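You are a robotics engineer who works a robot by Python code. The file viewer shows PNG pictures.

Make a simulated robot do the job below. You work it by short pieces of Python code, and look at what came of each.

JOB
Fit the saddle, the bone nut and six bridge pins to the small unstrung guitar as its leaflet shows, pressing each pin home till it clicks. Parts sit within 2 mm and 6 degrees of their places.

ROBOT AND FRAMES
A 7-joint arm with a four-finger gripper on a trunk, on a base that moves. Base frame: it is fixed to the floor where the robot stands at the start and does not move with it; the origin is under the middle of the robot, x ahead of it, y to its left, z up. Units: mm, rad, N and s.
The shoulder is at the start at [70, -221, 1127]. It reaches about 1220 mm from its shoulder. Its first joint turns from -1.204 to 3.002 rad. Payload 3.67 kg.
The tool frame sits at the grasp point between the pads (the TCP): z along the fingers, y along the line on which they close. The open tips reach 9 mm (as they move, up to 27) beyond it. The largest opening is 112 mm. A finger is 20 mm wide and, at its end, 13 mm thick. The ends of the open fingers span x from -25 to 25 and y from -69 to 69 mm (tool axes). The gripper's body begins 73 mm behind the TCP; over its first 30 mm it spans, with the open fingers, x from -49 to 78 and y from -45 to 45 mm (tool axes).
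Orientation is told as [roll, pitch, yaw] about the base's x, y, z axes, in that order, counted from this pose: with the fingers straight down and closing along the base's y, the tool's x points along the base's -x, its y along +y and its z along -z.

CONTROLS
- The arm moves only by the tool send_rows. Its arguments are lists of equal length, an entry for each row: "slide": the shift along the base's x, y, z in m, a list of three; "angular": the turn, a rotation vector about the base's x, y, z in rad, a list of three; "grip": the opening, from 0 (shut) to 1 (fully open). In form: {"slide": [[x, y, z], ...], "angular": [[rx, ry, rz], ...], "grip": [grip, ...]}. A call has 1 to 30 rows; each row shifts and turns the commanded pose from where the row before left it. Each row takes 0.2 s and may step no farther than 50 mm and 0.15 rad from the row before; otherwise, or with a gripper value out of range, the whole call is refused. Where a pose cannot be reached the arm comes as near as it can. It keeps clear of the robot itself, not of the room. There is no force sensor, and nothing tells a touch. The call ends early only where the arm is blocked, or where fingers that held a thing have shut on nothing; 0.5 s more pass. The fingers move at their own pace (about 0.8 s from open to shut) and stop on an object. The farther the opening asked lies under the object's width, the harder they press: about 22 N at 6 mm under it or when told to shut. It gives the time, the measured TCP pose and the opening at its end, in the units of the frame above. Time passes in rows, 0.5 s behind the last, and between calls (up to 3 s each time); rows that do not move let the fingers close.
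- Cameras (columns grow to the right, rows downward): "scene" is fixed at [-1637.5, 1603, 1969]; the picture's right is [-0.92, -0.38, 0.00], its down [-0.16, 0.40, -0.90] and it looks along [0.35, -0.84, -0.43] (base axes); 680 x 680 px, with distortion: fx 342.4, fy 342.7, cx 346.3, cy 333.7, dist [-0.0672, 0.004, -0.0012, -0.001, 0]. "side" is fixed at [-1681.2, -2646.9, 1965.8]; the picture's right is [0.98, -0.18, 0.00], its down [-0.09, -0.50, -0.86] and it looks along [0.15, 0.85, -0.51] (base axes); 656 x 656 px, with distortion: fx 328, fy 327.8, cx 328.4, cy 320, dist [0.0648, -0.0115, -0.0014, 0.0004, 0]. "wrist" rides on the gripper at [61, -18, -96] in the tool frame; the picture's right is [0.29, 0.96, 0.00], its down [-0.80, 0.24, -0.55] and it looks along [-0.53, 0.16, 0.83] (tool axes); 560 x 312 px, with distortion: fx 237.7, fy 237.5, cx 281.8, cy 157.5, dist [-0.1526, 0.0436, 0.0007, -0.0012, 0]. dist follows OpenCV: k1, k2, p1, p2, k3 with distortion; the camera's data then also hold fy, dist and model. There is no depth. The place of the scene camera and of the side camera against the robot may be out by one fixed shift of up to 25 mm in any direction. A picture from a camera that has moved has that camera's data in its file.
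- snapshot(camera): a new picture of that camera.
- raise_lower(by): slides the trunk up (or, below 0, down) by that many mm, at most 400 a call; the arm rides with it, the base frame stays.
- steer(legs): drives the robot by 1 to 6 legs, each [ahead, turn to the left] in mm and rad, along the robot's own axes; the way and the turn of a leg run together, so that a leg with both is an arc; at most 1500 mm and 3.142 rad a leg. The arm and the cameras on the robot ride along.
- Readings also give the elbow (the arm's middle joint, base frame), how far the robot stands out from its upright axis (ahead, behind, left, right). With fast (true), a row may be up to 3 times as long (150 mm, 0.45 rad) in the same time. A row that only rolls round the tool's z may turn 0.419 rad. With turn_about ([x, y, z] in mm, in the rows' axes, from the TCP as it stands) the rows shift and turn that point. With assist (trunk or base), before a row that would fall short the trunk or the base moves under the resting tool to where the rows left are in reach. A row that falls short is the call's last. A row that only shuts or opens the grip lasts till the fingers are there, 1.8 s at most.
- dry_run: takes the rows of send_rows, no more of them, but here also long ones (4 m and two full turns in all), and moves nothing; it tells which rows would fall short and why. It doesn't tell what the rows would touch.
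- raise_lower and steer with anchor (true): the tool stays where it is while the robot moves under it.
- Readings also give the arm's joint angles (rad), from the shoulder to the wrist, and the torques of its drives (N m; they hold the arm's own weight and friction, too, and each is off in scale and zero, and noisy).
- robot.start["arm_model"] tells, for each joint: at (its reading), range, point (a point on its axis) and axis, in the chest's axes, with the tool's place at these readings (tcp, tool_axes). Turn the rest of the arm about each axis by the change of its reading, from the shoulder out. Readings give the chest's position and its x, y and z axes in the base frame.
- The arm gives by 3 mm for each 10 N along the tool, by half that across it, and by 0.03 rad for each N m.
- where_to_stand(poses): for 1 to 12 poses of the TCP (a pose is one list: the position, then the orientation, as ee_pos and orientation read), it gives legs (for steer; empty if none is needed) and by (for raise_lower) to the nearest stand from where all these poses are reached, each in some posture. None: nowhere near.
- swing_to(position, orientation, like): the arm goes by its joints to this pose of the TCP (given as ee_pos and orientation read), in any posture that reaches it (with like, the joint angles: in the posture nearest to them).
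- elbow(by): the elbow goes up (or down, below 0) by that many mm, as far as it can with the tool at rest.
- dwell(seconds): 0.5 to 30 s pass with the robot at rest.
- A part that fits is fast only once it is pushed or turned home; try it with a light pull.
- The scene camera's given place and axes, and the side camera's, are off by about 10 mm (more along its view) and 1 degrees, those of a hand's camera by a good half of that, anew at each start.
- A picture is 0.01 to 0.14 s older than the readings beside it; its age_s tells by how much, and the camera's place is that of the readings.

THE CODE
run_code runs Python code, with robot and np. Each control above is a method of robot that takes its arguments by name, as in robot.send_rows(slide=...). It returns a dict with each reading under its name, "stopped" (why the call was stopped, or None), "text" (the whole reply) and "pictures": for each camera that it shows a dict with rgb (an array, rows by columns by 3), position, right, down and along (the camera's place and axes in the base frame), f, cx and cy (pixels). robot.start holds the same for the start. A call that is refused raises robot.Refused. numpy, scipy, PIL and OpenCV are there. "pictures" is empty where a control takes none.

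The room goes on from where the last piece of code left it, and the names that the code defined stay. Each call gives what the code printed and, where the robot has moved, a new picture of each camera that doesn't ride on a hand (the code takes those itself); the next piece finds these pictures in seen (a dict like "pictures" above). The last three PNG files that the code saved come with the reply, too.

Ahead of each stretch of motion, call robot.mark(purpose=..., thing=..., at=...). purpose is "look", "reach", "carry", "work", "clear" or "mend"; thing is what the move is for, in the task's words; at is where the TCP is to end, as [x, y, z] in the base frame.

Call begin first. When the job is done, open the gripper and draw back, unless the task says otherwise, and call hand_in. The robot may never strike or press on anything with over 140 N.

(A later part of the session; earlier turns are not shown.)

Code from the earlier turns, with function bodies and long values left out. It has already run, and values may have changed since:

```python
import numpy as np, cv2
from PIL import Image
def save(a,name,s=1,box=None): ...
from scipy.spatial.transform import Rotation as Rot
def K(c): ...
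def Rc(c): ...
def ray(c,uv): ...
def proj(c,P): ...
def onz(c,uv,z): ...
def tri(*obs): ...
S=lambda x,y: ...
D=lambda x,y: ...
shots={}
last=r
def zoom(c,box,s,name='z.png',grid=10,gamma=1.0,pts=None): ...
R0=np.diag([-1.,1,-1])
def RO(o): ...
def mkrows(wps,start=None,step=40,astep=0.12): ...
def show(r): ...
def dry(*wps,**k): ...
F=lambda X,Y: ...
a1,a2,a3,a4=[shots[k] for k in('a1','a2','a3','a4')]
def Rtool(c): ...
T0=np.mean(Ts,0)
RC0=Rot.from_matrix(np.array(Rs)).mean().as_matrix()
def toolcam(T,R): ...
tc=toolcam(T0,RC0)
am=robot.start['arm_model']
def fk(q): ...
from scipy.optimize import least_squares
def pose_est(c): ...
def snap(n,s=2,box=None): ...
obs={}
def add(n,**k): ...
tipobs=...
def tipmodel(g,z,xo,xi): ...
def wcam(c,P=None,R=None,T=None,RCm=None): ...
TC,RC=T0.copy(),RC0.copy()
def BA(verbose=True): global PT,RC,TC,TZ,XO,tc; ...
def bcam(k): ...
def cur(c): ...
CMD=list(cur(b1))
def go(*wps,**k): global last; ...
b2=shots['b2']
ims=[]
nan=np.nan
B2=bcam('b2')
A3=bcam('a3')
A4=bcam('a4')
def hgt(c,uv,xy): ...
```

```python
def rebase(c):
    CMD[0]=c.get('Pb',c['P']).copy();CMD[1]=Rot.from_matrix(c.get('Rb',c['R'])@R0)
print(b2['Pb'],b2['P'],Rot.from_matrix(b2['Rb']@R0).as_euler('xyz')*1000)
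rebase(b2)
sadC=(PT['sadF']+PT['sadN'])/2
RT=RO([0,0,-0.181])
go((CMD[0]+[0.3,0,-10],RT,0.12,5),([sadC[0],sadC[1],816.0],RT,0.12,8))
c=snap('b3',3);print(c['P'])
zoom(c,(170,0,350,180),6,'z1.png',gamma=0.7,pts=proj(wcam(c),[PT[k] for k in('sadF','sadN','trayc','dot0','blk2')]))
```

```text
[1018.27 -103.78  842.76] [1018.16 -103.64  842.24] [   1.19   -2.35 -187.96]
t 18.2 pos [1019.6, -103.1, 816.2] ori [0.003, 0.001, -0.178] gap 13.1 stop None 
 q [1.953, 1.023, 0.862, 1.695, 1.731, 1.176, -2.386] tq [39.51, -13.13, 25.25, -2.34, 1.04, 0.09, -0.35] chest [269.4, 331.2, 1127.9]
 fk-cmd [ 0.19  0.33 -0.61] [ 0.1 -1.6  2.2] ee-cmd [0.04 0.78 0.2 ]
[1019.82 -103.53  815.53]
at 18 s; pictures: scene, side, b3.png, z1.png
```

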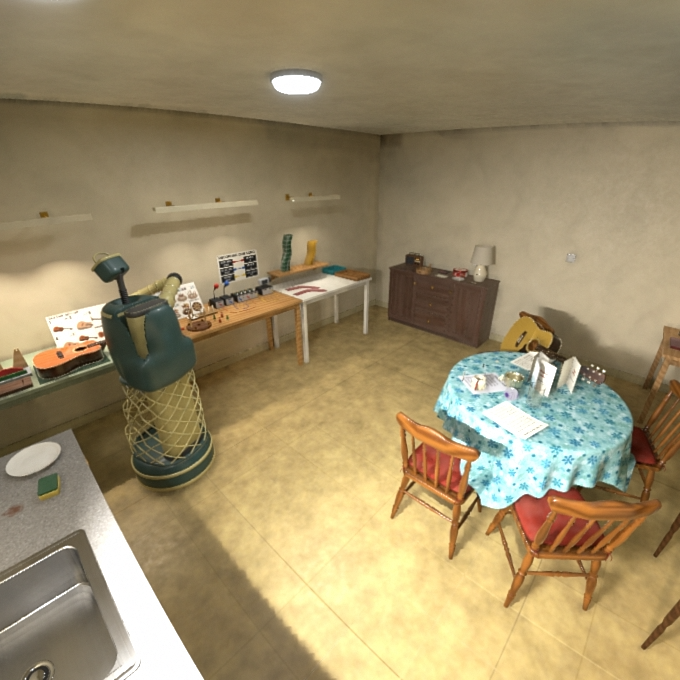

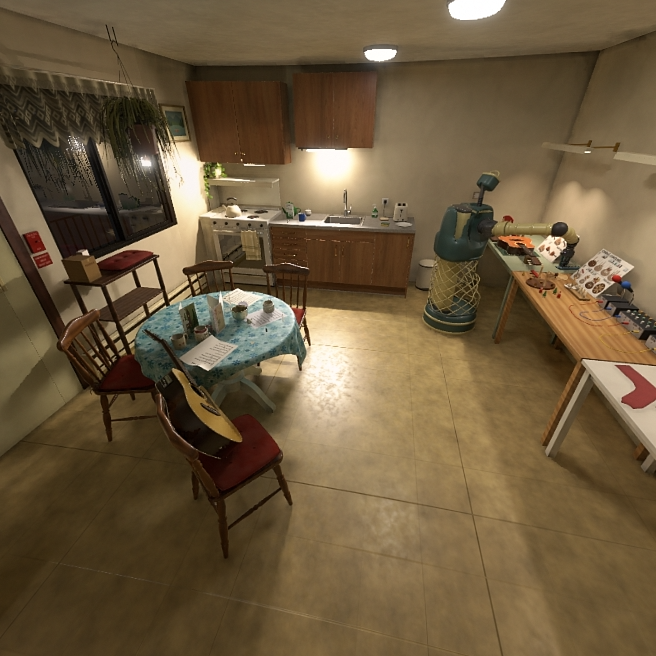

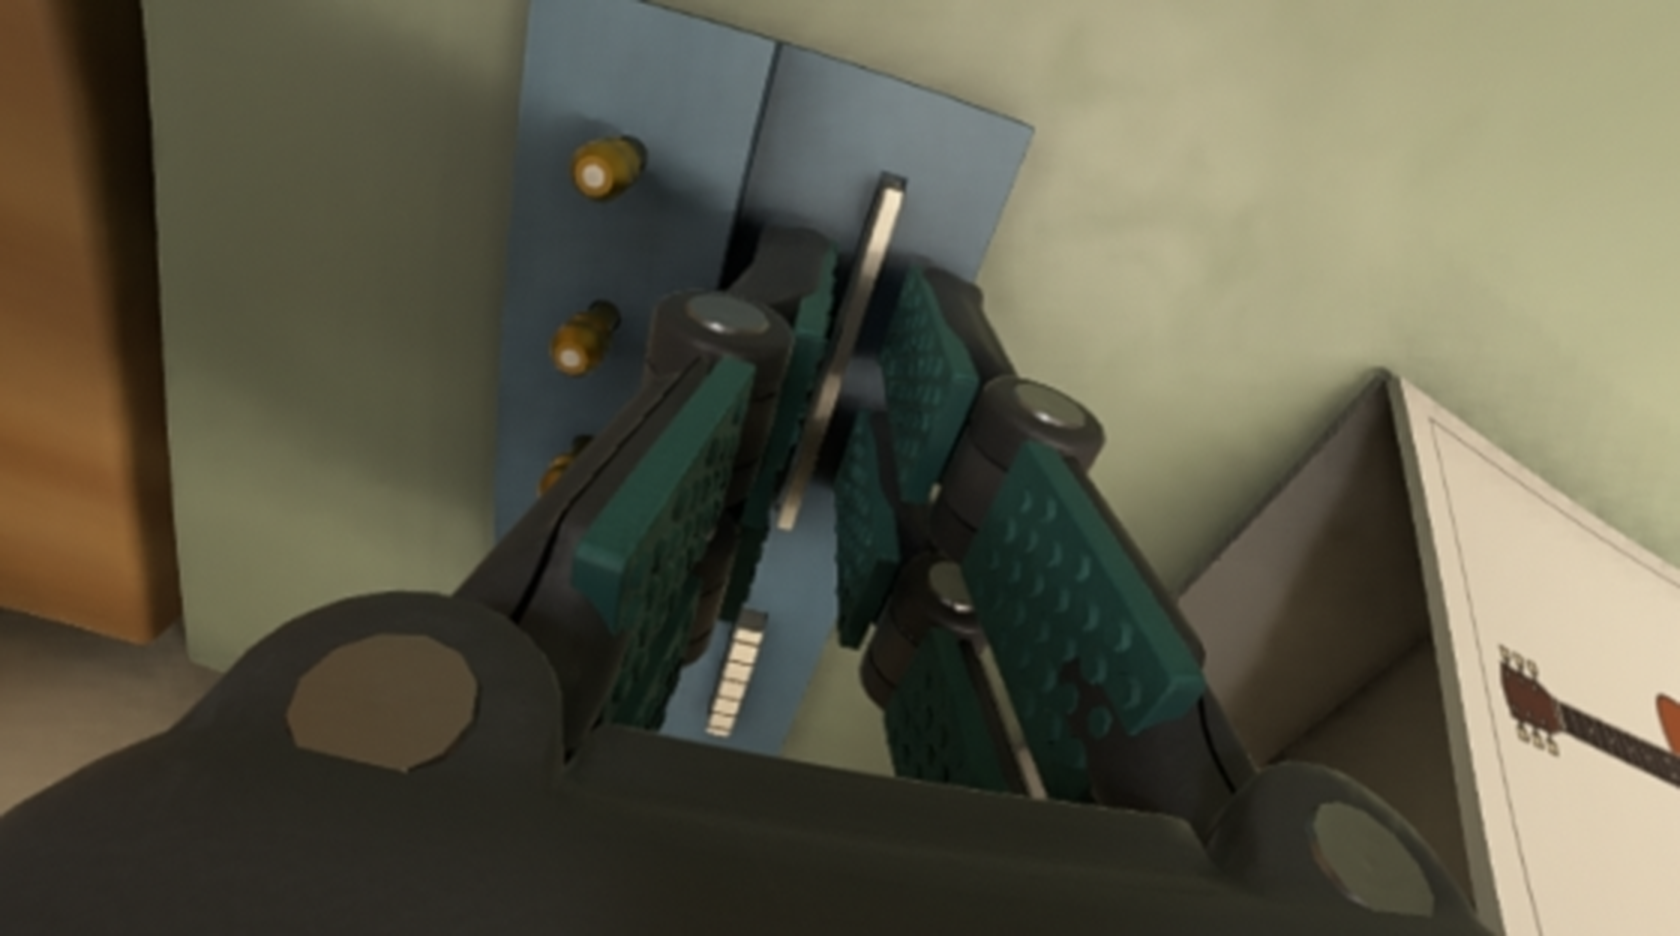

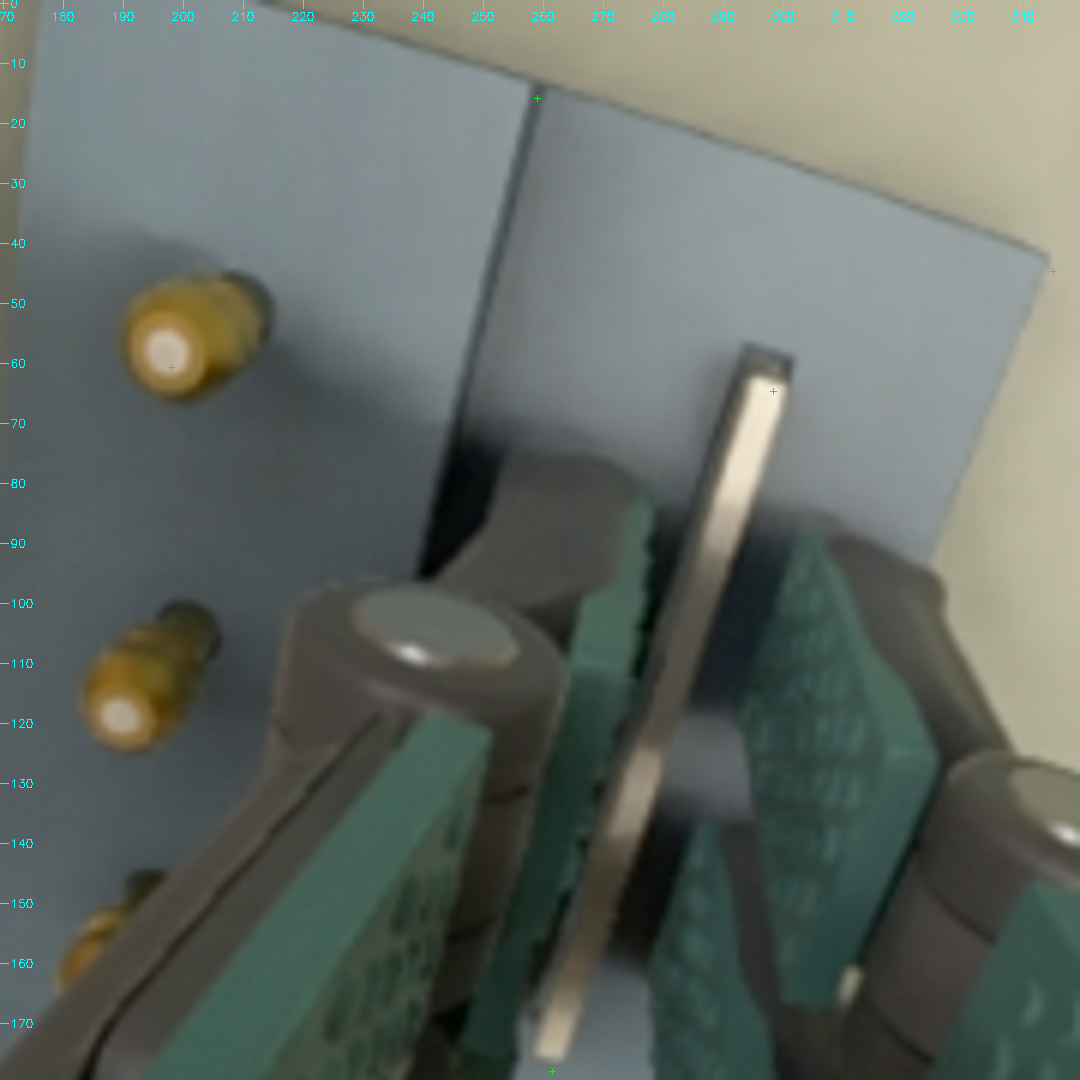

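```python
add('sadF',b3=(261.3,176.2));add('sadN',b3=(297.8,62.5));add('trayc',b3=(344.5,42.4));add('dot0',b3=(197.3,58.2));add('dot1',b3=(189.5,118.8));add('blk2',b3=(258.7,13.7));add('leafBR',b3=(461,122.3))
add('nutF',b3=(238.6,245));add('nutN',b3=(249.3,209.3))
import inspect
EQ=[['trayc','trayf'],['sadF','sadN'],['nutF','nutN'],['dot0','dot1','dot2','dot3','dot4','dot5'],['blk','blk2','blk3'],['h0','h1','h2','h3','h4','h5']]
def BA(verbose=True):
    global TC,RC,PT,TZ,tc,XO
    names=[n for n in obs if len(obs[n])>1];sh=sorted({k for n in names for k in obs[n]});tk=list(tipobs)
    P0=[PT[n] if n in PT else tri(*[(wcam(shots[k]),uv) for k,uv in obs[n].items()])[0] for n in names]
    x0=np.r_[TC-T0,Rot.from_matrix(RC0.T@RC).as_rotvec(),24.7,5.3,0,[9 if k=='open' else 25 for k in tk],np.zeros(6*len(sh)),np.ravel(P0)]
    i1=9+len(tk);i2=i1+6*len(sh)
    eq=[[names.index(n) for n in g if n in names] for g in EQ];eq=[g for g in eq if len(g)>1]
    IDX={k:[i for i,n in enumerate(names) if k in obs[n]] for k in sh};UV={k:np.array([obs[names[i]][k] for i in IDX[k]]) for k in sh}
    def res(x,det=False):
        T=T0+x[:3];R=RC0@Rot.from_rotvec(x[3:6]).as_matrix();t=toolcam(T,R)
        out=[x[:3]/5,x[3:6]/0.01,[(x[6]-24.8)/.3,(x[6]+x[7]-30)/.4,x[8]/.5,(x[9]-9)/.5]];d={}
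        for j,k in enumerate(tk):
            g,uv=tipobs[k];m=~np.isnan(uv[:,0]);e=(proj(t,tipmodel(g+x[8],x[9+j],x[6],x[7]))-uv)[m];out.append(e.ravel()/.5);d[k]=e
        Ps=x[i2:].reshape(-1,3)
        for g in eq: out.append((Ps[g,2]-Ps[g,2].mean())/.15)
        for j,k in enumerate(sh):
            dp=x[i1+6*j:i1+6*j+6];c=shots[k];out+=[dp[:3]/.5,dp[3:]/.001];Rk=Rot.from_rotvec(dp[3:]).as_matrix()@c['R']
            e=proj(wcam(c,c['P']+dp[:3],Rk,T,R),Ps[IDX[k]])-UV[k];out.append(e.ravel()/.35)
            if det: d[k]=e;c['Pb']=c['P']+dp[:3];c['Rb']=Rk
        return d if det else np.concatenate(out)
    s=least_squares(res,x0,loss='soft_l1',f_scale=2,x_scale='jac',max_nfev=15);x=s.x
    TC=T0+x[:3];RC=RC0@Rot.from_rotvec(x[3:6]).as_matrix();tc=toolcam(TC,RC);XO=x[6:9]
    PT=dict(zip(names,x[i2:].reshape(-1,3)));TZ=dict(zip(tk,x[9:i1]));d=res(x,True)
    sdv=np.sqrt(np.diag(np.linalg.inv(s.jac.T@s.jac)))
    print('dT',x[:3],sdv[:3],'dR mrad',x[3:6]*1000,sdv[3:6]*1000,'xo',XO,{k:round(float(v),2) for k,v in TZ.items()})
    print({k:round(float(np.sqrt((e**2).mean())),2) for k,e in d.items()})
    if verbose:
        for i,n in enumerate(names):
            if verbose is True or n.startswith(verbose): print(n,PT[n],sdv[i2+3*i:i2+3*i+3])
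BA()
def intool(k,P): c=shots[k];return (np.array(P)-c.get('Pb',c['P']))@c.get('Rb',c['R'])
print(intool('b3',[PT['sadN'],PT['sadF'],PT['trayc']]),shots['b3']['Pb'])
```

```text
dT [-4.95  3.16 -1.48] [0.35 0.25 0.56] dR mrad [9.29 3.14 0.5 ] [2.28 1.78 1.23] xo [24.72  5.26  0.61] {'open': 9.0, 'g67': 23.75, 'g20': 27.15}
{'open': 0.28, 'g67': 0.3, 'g20': 0.18, 'a1': 0.05, 'a2': 0.03, 'a3': 0.24, 'a4': 0.24, 'b1': 0.43, 'b2': 0.14, 'b3': 0.29}
sadF [1054.79 -110.28  793.72] [0.55 0.36 0.87]
sadN [983.76 -97.55 793.67] [0.41 0.34 0.86]
trayc [972.04 -75.11 786.61] [0.41 0.36 0.85]
leafBR [1006.67   15.96  782.44] [0.48 0.47 0.76]
h0 [941.29 513.14 872.96] [0.79 0.54 1.86]
h5 [995.53 492.77 872.95] [1.11 0.57 1.86]
h2 [962.94 505.01 872.95] [0.91 0.55 1.86]
h3 [973.78 501.02 872.95] [0.97 0.55 1.86]
nutF [1128.52 -124.07  793.17] [0.95 0.43 1.05]
nutN [1085.84 -116.48  793.14] [0.77 0.39 1.05]
trayf [1151.29 -108.26  786.67] [0.97 0.51 0.87]
blk [ 957.39 -153.18  795.85] [0.42 0.46 0.94]
dot0 [ 982.18 -139.73  814.51] [0.41 0.39 0.93]
dot1 [1009.64 -144.84  814.47] [0.47 0.42 0.93]
dot2 [1037.01 -149.71  814.47] [0.55 0.49 0.93]
dot4 [1091.72 -159.85  814.49] [0.77 0.55 0.94]
dot5 [1119.1  -164.86  814.48] [0.88 0.59 0.94]
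blk2 [ 964.04 -117.89  795.88] [0.4  0.35 0.93]
blk3 [1144.21 -151.21  795.87] [0.98 0.61 0.95]
[[ 36.92  -1.03  22.22]
 [-35.24  -0.92  22.18]
 [ 52.45  18.95  29.32]] [1020.26 -103.15  815.89]
at 18 s; pictures: none, as the robot has not moved
```

```python
rebase(shots['b3']);sadC=(PT['sadF']+PT['sadN'])/2
g=np.array([sadC[0],sadC[1],815.1])
go((g,None,0.12),(g,None,0))
c=snap('b4',0)
robot.mark(purpose='carry',thing='saddle',at=[963,488,900])
go((g+[0,0,12],None,0,4),(g+[0,0,45],None,0,17))
c=snap('b5',0)
zoom(shots['b4'],(230,30,350,200),6,'z1.png',gamma=0.7)
zoom(c,(230,30,350,200),6,'z2.png',gamma=0.7)
```

```text
t 18.9 pos [1020.3, -104.8, 814.5] ori [0.003, 0.001, -0.178] gap 3.2 stop None 
 q [1.953, 1.028, 0.862, 1.698, 1.73, 1.176, -2.386] tq [40.12, -13.41, 25.67, -2.5, 0.93, 0.25, -0.5] chest [269.5, 331.3, 1127.9]
 fk-cmd [-1.41 -1.01 -0.37] [-0.3 -0.5 -1.4] ee-cmd [ 1.03 -0.88 -0.6 ]
t 20.3 pos [1019.3, -105.0, 860.1] ori [0.003, 0.001, -0.178] gap 3.2 stop None 
 q [2.014, 1.04, 0.874, 1.712, 1.756, 1.241, -2.393] tq [39.37, -17.1, 24.96, -3.26, 0.99, 0.14, -0.19] chest [269.3, 331.3, 1127.9]
 fk-cmd [-2.13 -0.66 -0.78] [-1.4  0.7  0.9] ee-cmd [ 0.03 -1.08  0.  ]
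at 20 s; pictures: scene, side, z1.png, z2.png
```

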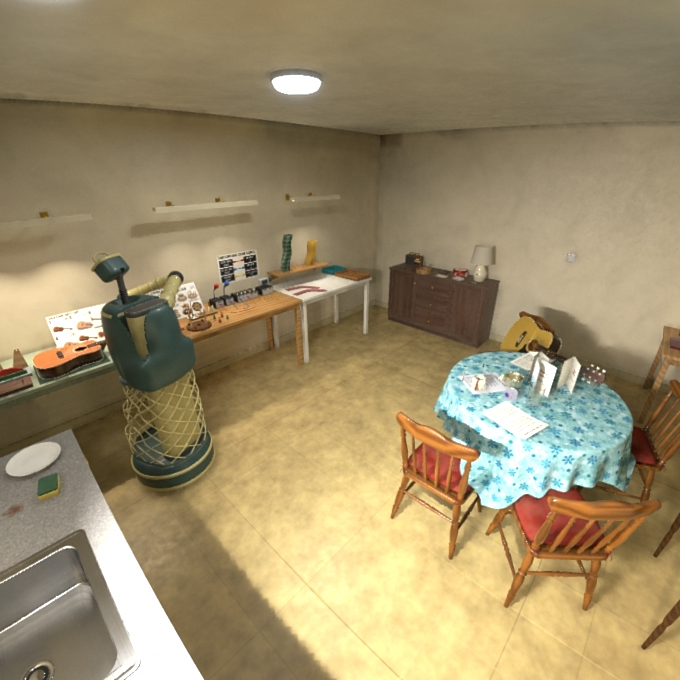

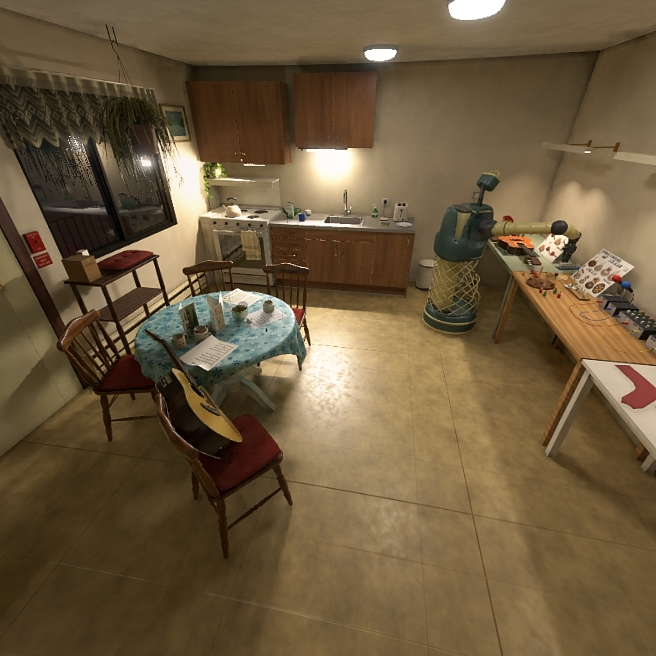

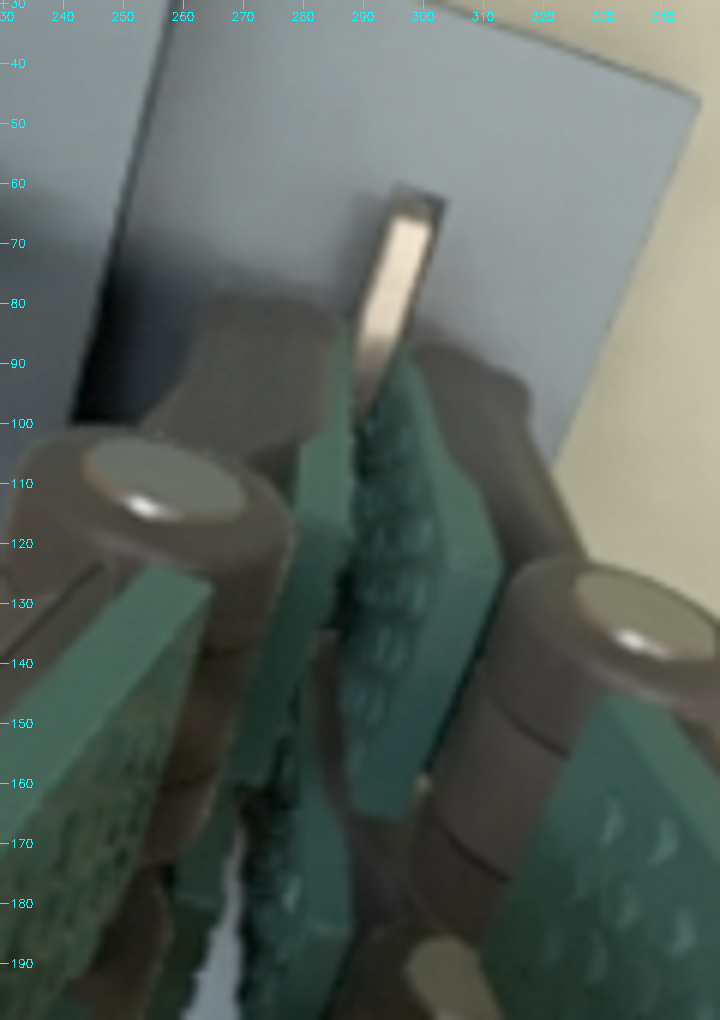

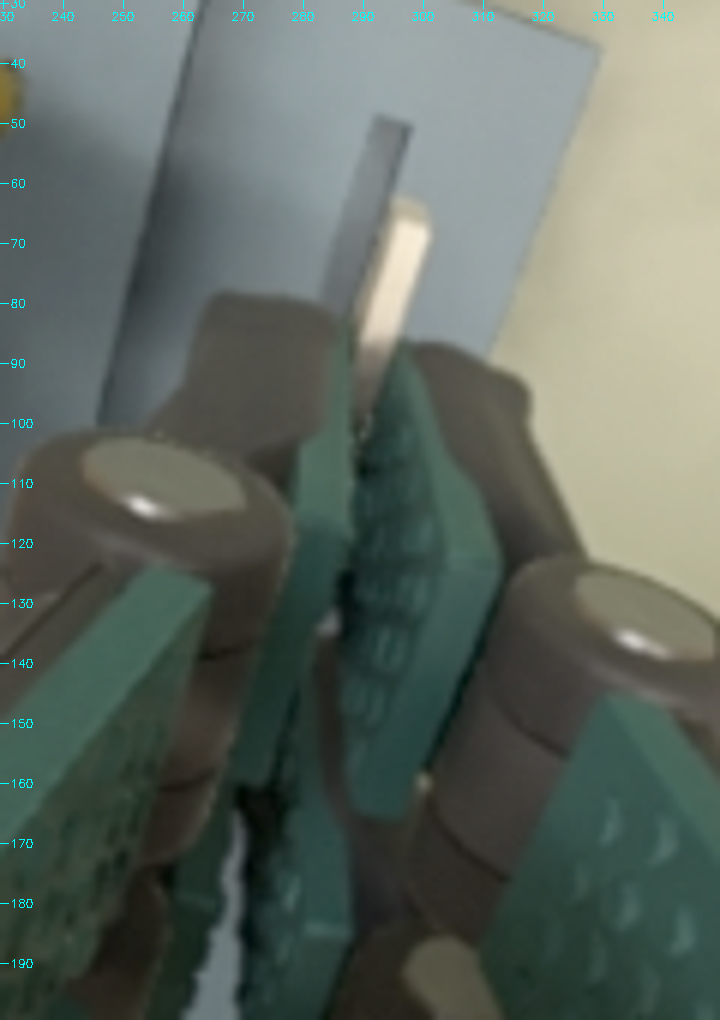

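```python
A2=bcam('a2')
sN,sF=onz(A2,(290.8,44.6),873),onz(A2,(268.6,120.8),873);print(sN,sF,np.linalg.norm(sF-sN),np.arctan2(*(sF-sN)[1::-1]))
print(onz(tc,(298.7,65.8),21.6),hgt(tc,(297.8,62.6),onz(tc,(298.7,65.8),21.6)))
slotC=(sN+sF)/2
RB=RO([0,0,-0.359])
rebase(shots['b5'])
go(([975,-85,925],RT,0),([925,-10,965],RO([0,0,-0.22]),0),([915,120,975],RO([0,0,-0.27]),0),([950,420,965],RB,0),([slotC[0],slotC[1],935],RB,0,25))
c=snap('c1',3);print(c['P'])
zoom(c,(230,0,370,130),8,'z1.png',gamma=0.7,pts=proj(wcam(c),[sN,PT['h0']]))
```

```text
[928.91 502.66 873.  ] [998.15 476.85 873.  ] 73.90094768328794 -0.3568539885032336
[35.65 -0.14 21.6 ] [35.68 -0.09 29.52]
t 25.2 pos [965.3, 490.9, 935.8] ori [-0.009, -0.007, -0.355] gap 3.2 stop None 
 q [1.974, 0.169, 1.134, 1.658, 1.96, 1.21, -1.45] tq [50.67, 8.49, 24.57, -6.08, 0.92, -0.13, -0.54] chest [269.3, 331.8, 1127.4]
 fk-cmd [ 0.18 -0.2  -0.3 ] [-9.8 -1.1  1.5] ee-cmd [1.77 1.15 0.8 ]
[964.77 490.23 935.27]
at 25 s; pictures: scene, side, c1.png, z1.png
```

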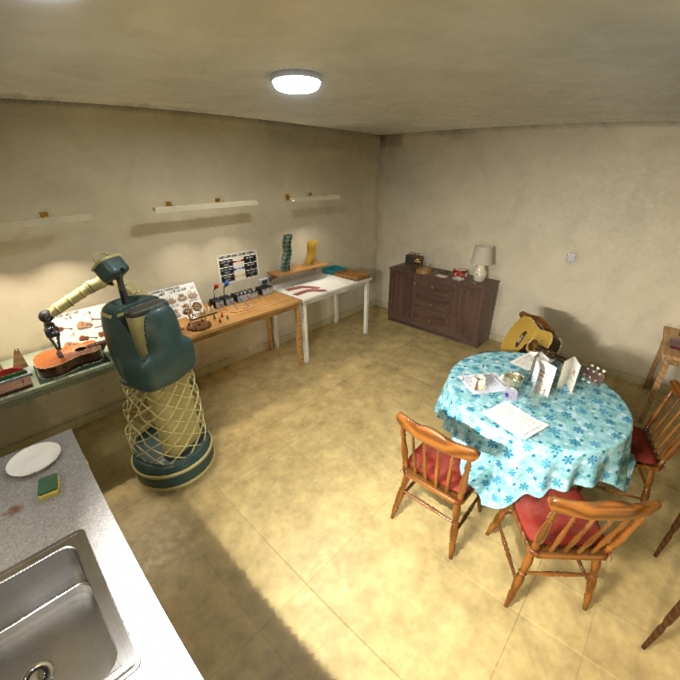

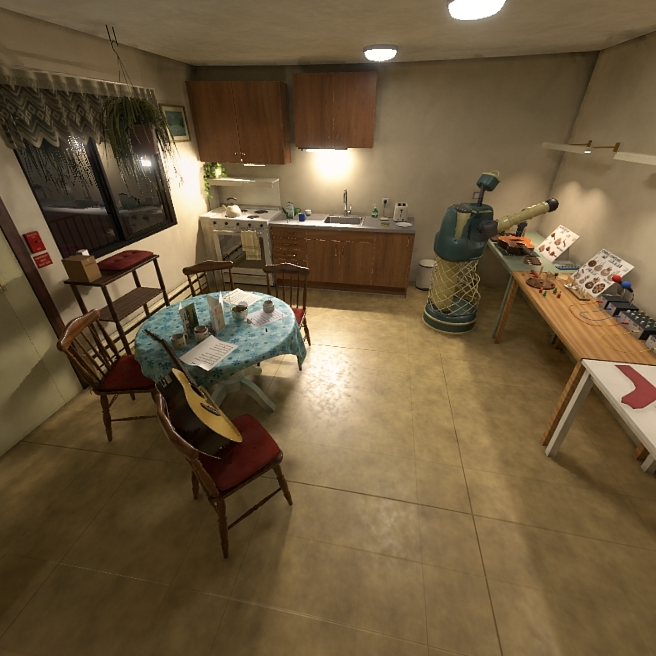

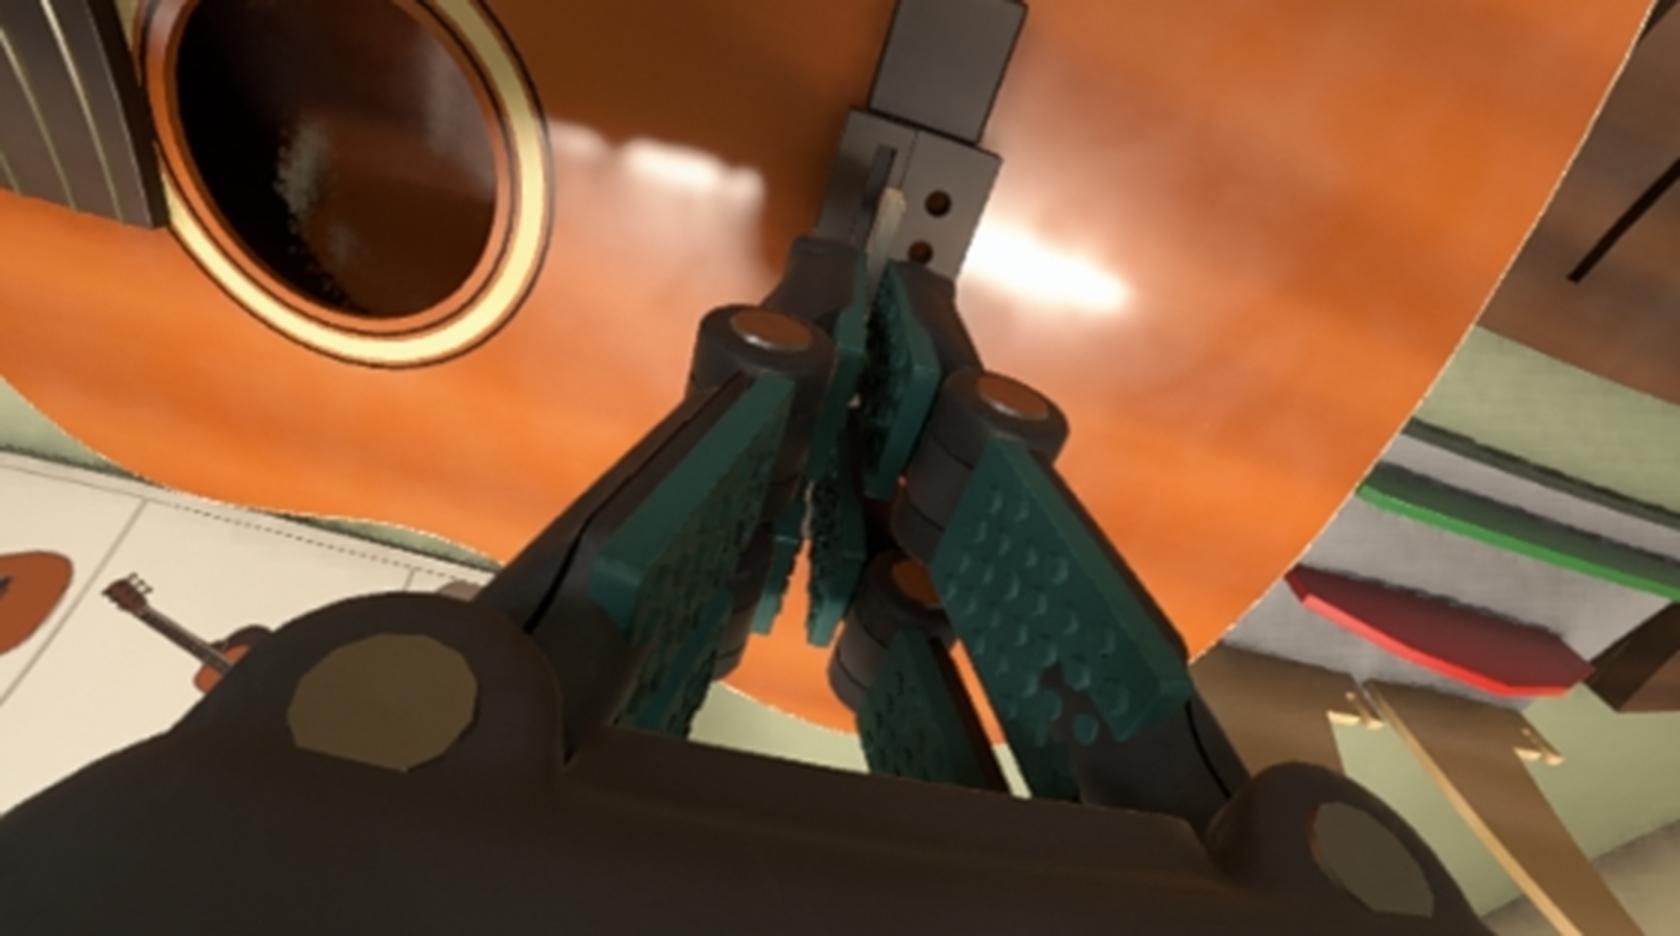

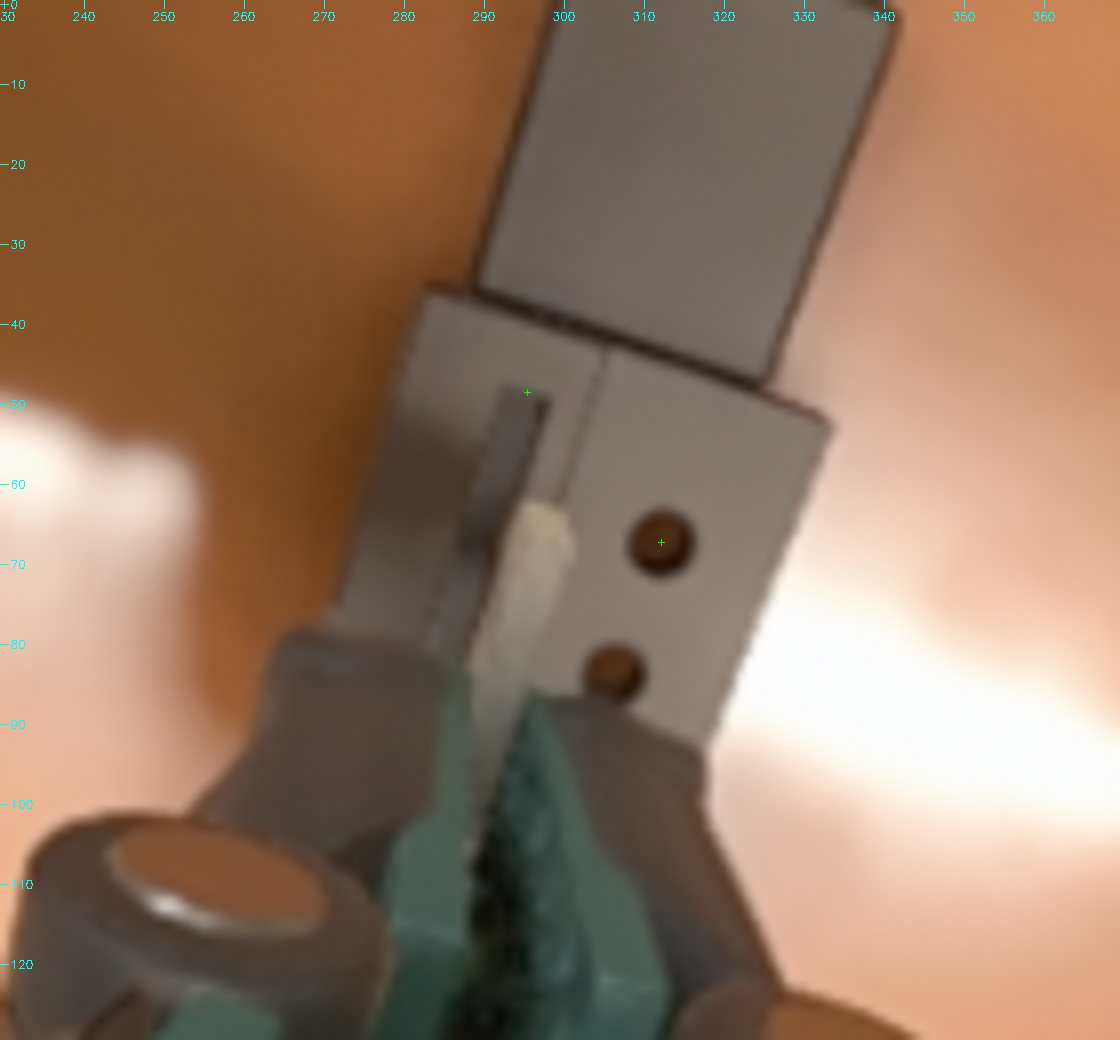

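```python
def blob(c,uv,r,dark=True,it=4):
    g=cv2.resize(c['rgb'].astype(np.float32)[...,1:].mean(2),None,fx=4,fy=4,interpolation=cv2.INTER_CUBIC)
    p=np.array(uv,float)
    for i in range(it):
        X,Y=(p+.5)*4-.5;R=r*4;x0,y0=int(X-R-2),int(Y-R-2);yy,xx=np.mgrid[y0:int(Y+R+3),x0:int(X+R+3)]
        v=g[yy,xx];d=np.hypot(xx-X,yy-Y);bg=np.median(v[(d<R)&(d>R*.85)]);fg=np.median(v[d<R*.35])
        wt=np.clip(((v-bg)/(fg-bg)-.3)/.4,0,1)*(d<R)
        p=(np.array([(wt*xx).sum(),(wt*yy).sum()])/wt.sum()+.5)/4-.5
    return p,np.sqrt(wt.sum()/np.pi)/4
for i in range(6):
    Ph=PT['h0']+(PT['h5']-PT['h0'])*i/5
    for k,rr in(('a1',2.6),('a2',5)):
        p,rad=blob(shots[k],proj(bcam(k),Ph)[0],rr);add('h%d'%i,**{k:tuple(p)});print(i,k,p,round(rad,2))
p,rad=blob(shots['c1'],(312.2,67.4),6.5);print(p,rad);add('h0',c1=tuple(p))
add('h1',c1=(306.3,83.8))
add('brL',a2=(281.5,35.3),c1=(283.1,35.7),a1=(188.2,163));add('brR',a2=(319.4,46.7),c1=(333.8,52.4),a1=(207.0,173.3))
add('slN',a2=(290.9,44.6),c1=(295.5,48.2),a1=(191.7,168.3));add('slF',a2=(268.6,120.8),a1=(173.6,196))
EQ[-1]+=['brL','brR','slN','slF']
BA(('h','br','sl'))
rebase(shots['c1'])
yawB=np.arctan2(*(PT['h5']-PT['h0'])[1::-1]);print(yawB,np.arctan2(*(PT['slF']-PT['slN'])[1::-1]))
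RB=RO([0,0,-0.358])
slotC=(PT['slN']+PT['slF'])/2
def tcp_for(P,R,off): return np.array(P)-R.as_matrix()@R0@np.array(off,float)
t=tcp_for(slotC,RB,[-0.35,0,35]);print(t)
go((t,RB,0,10))
c=snap('c2',0);print(c['P'])
zoom(c,(260,25,360,115),11,'z1.png',gamma=0.6,pts=proj(wcam(c),[PT[k] for k in('slN','h0','brL','brR')]))
```

```text
0 a1 [197.66 176.04] 1.42
0 a2 [303.56  58.43] 3.23
1 a1 [194.45 180.47] 1.4
1 a2 [299.41  70.95] 3.19
2 a1 [191.43 184.9 ] 1.41
2 a2 [295.62  83.32] 2.98
3 a1 [188.6  189.15] 1.4
3 a2 [291.77  95.13] 2.79
4 a1 [185.77 193.28] 1.34
4 a2 [288.11 106.43] 2.67
5 a1 [182.98 197.17] 1.38
5 a2 [284.65 117.25] 2.54
[312.23  67.52] 4.3617563
dT [-4.92  3.18 -1.47] [0.32 0.24 0.56] dR mrad [9.09 2.94 0.5 ] [2.09 1.65 1.23] xo [24.72  5.26  0.61] {'open': 9.0, 'g67': 23.75, 'g20': 27.14}
{'open': 0.28, 'g67': 0.3, 'g20': 0.18, 'a1': 0.16, 'a2': 0.08, 'a3': 0.24, 'a4': 0.24, 'b1': 0.43, 'b2': 0.14, 'b3': 0.29, 'c1': 0.11}
h0 [941.27 513.1  873.24] [0.58 0.4  1.49]
h5 [995.51 492.85 873.24] [0.87 0.48 1.5 ]
h2 [962.85 505.05 873.25] [0.71 0.46 1.5 ]
h3 [973.74 501.   873.24] [0.76 0.46 1.5 ]
h1 [951.97 509.03 873.25] [0.63 0.4  1.5 ]
h4 [984.64 496.93 873.24] [0.81 0.47 1.5 ]
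brL [920.71 495.45 873.23] [0.5  0.39 1.49]
brR [932.14 526.98 873.22] [0.54 0.44 1.49]
slN [928.72 502.7  873.25] [0.53 0.39 1.49]
slF [998.07 476.83 873.24] [0.88 0.5  1.5 ]
-0.35736960960666536 -0.35698630859489416
[963.06 489.89 908.25]
t 26.2 pos [963.3, 489.6, 906.8] ori [0.0, 0.001, -0.357] gap 3.2 stop None 
 q [1.946, 0.169, 1.119, 1.667, 1.934, 1.175, -1.438] tq [52.08, 8.51, 24.35, -4.18, 0.84, -0.07, -0.25] chest [269.6, 331.7, 1127.4]
 fk-cmd [-1.32 -0.28  0.65] [2.3 1.6 0.4] ee-cmd [ 0.24 -0.29 -1.45]
[962.26 489.7  907.67]
at 26 s; pictures: scene, side, z1.png
```

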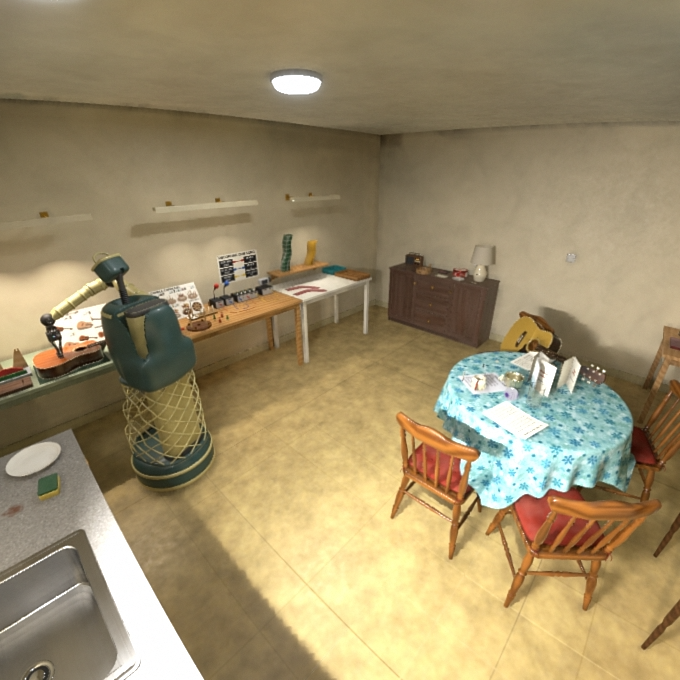

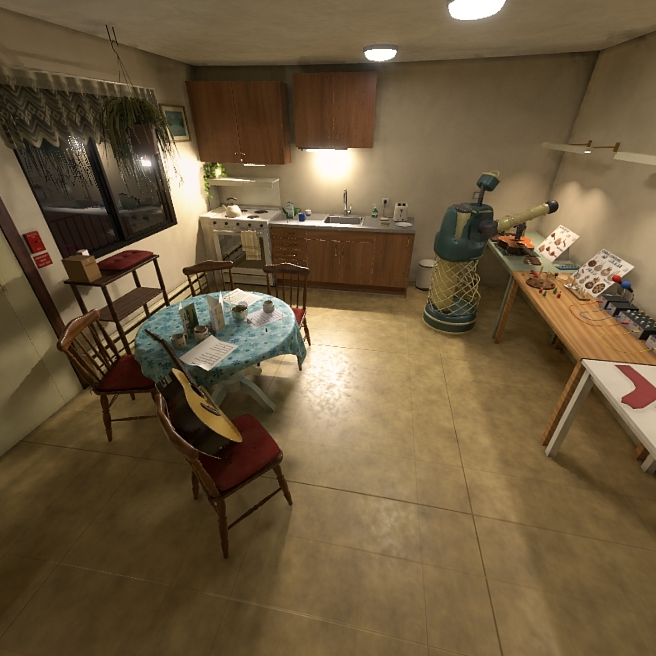

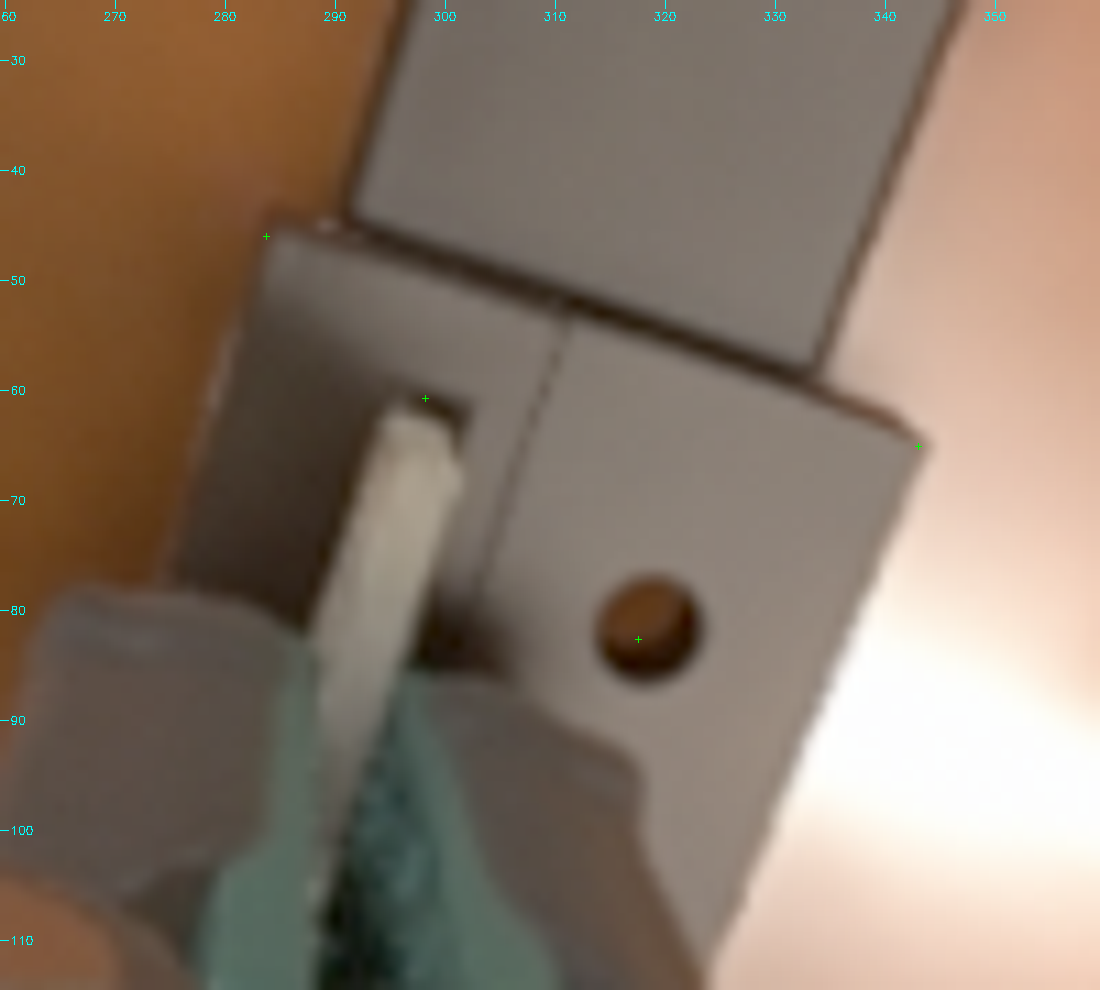

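```python
p,rad=blob(shots['c2'],(318.6,81.8),7);print(p,rad);add('h0',c2=tuple(p))
add('brR',c2=(344.3,65.0));add('brL',c2=(284.3,45.2));add('slN',c2=(299,59.9))
BA(('h0','sl'))
print(intool('c2',[PT['slN'],PT['slF']]),shots['c2']['Pb'])
for z in(30,31.6,33): print(onz(tc,(297.6,62.1),z))
print(onz(tc,(302.7,61),34),onz(tc,(301.8,66.9),21.6),onz(tc,(294.5,61.5),31.6),onz(tc,(300.3,63),31.6))
```

```text
[318.5   81.89] 5.1021104
dT [-4.91  3.17 -1.48] [0.32 0.23 0.56] dR mrad [9.04 3.   0.48] [2.01 1.61 1.23] xo [24.72  5.26  0.61] {'open': 8.99, 'g67': 23.74, 'g20': 27.14}
{'open': 0.28, 'g67': 0.3, 'g20': 0.18, 'a1': 0.17, 'a2': 0.1, 'a3': 0.24, 'a4': 0.24, 'b1': 0.43, 'b2': 0.14, 'b3': 0.29, 'c1': 0.08, 'c2': 0.14}
h0 [940.98 513.22 873.74] [0.52 0.35 1.43]
slN [928.47 502.81 873.74] [0.46 0.32 1.43]
slF [997.72 477.01 873.73] [0.83 0.46 1.44]
[[ 36.47   0.62  33.87]
 [-37.43   0.66  33.71]] [962.48 489.41 907.53]
[35.82 -0.22 30.  ]
[35.56 -0.03 31.6 ]
[35.33  0.14 33.  ]
[36.53  2.67 34.  ] [35.6   1.48 21.6 ] [35.37 -1.67 31.6 ] [35.54  1.47 31.6 ]
at 26 s; pictures: none, as the robot has not moved
```

```python
rebase(shots['c2'])
def tv(v): return CMD[1].as_matrix()@R0@np.array(v,float)
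t=CMD[0]+tv([0,0.7,0.3])
go((t,None,0),(t,None,0),(t+[0,0,-5],None,0,1.7))
c=snap('c3',0);print(c['P'])
zoom(c,(260,25,360,115),11,'z1.png',gamma=0.6,pts=proj(wcam(c),[PT[k] for k in('slN','h0','brL','brR')]))
```

```text
t 27.5 pos [962.8, 490.0, 901.5] ori [0.0, 0.001, -0.357] gap 3.2 stop None 
 q [1.939, 0.166, 1.114, 1.665, 1.929, 1.169, -1.436] tq [50.65, 6.52, 24.13, -5.0, 0.69, 0.03, -0.3] chest [269.2, 331.9, 1127.4]
 fk-cmd [-0.71 -0.07 -0.  ] [-0.   1.  -1.1] ee-cmd [ 0.08 -0.07 -0.73]
[962.64 490.14 901.84]
at 28 s; pictures: scene, side, z1.png
```

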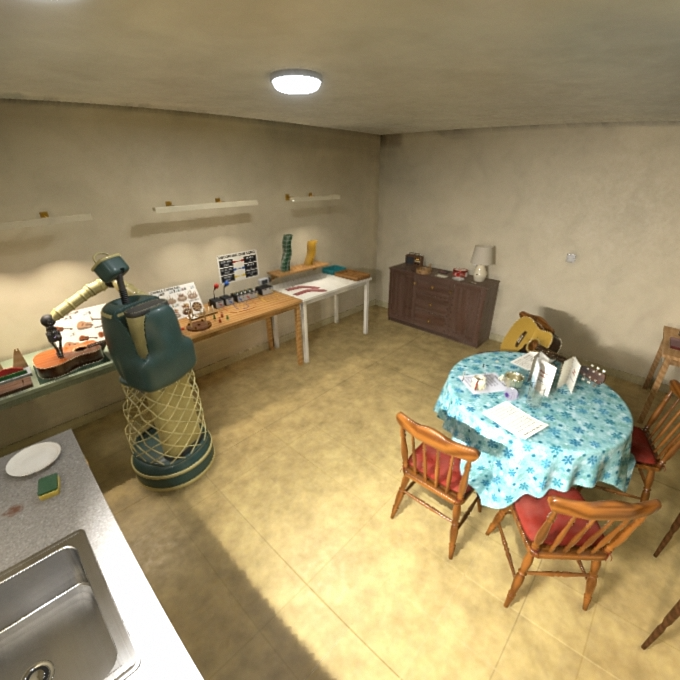

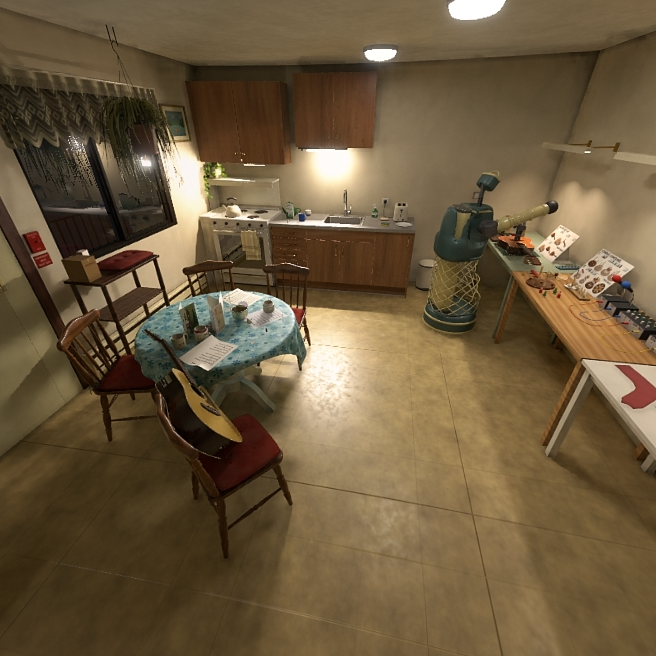

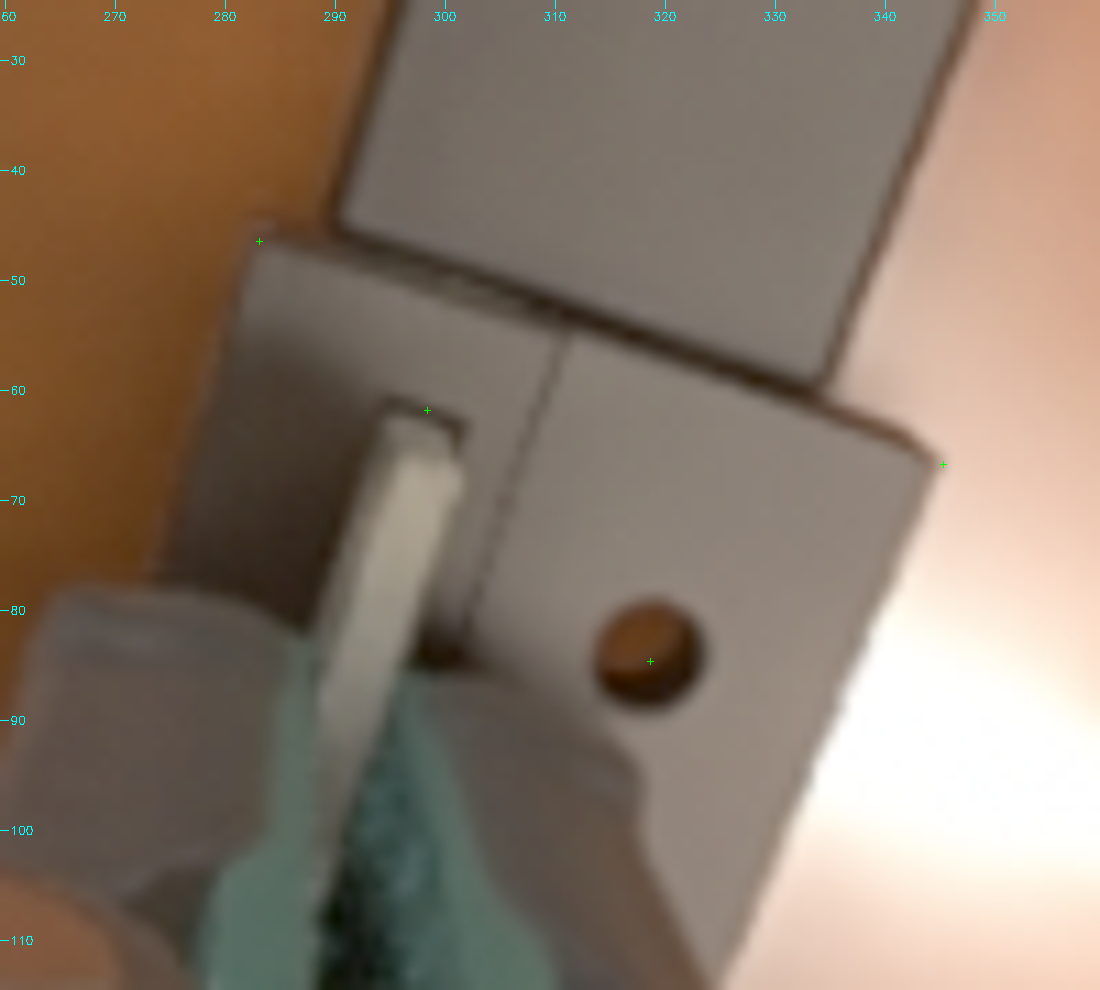

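```python
def jac(q,off=30):
    P,o=fk(q);M=np.eye(3);t=np.zeros(3);J=[];Rch=RO([0,0,0.007]).as_matrix()
    tip=Rch.T@(P-[269.6,332.1,1127.4]-[0,0,off])
    for i in range(7):
        ax=np.array(am['axis'][i]);ax/=np.linalg.norm(ax);p=np.array(am['point'][i])
        J.append(np.cross(M@ax,tip-(M@p+t))/1000)
        Mi=Rot.from_rotvec(ax*(q[i]-am['at'][i])).as_matrix();t=t+M@(p-Mi@p);M=M@Mi
    return np.array(J)
def force(r,r0):
    W=1/np.array([1,1,.6,1,.15,.15,.15]);d=np.array(r0['joint torques'])-np.array(r['joint torques'])
    return np.linalg.lstsq(jac(r['joint angles'])*W[:,None],d*W,rcond=None)[0]
r0=last
robot.mark(purpose='work',thing='saddle',at=(CMD[0]+[0,0,-4]).tolist())
go((CMD[0]+[0,0,-4],None,0,1.4));print('F',force(last,r0))
c=snap('c4',0);print(c['P'])
zoom(c,(260,25,360,115),11,'z1.png',gamma=0.6,pts=proj(wcam(c),[PT[k] for k in('slN','h0','brL','brR')]))
```

```text
t 28.3 pos [962.7, 490.0, 901.0] ori [0.002, -0.001, -0.357] gap 3.2 stop None 
 q [1.939, 0.166, 1.114, 1.665, 1.925, 1.168, -1.435] tq [47.83, 6.99, 20.4, -4.63, 0.53, -0.23, -0.35] chest [269.0, 331.8, 1127.5]
 fk-cmd [ 0.13 -0.03  3.99] [ 0.1 -2.9 -0.5] ee-cmd [-0.02 -0.07  2.77]
F [-1.3  -0.34  6.86]
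[962.8  490.29 901.31]
at 28 s; pictures: scene, side, z1.png
```

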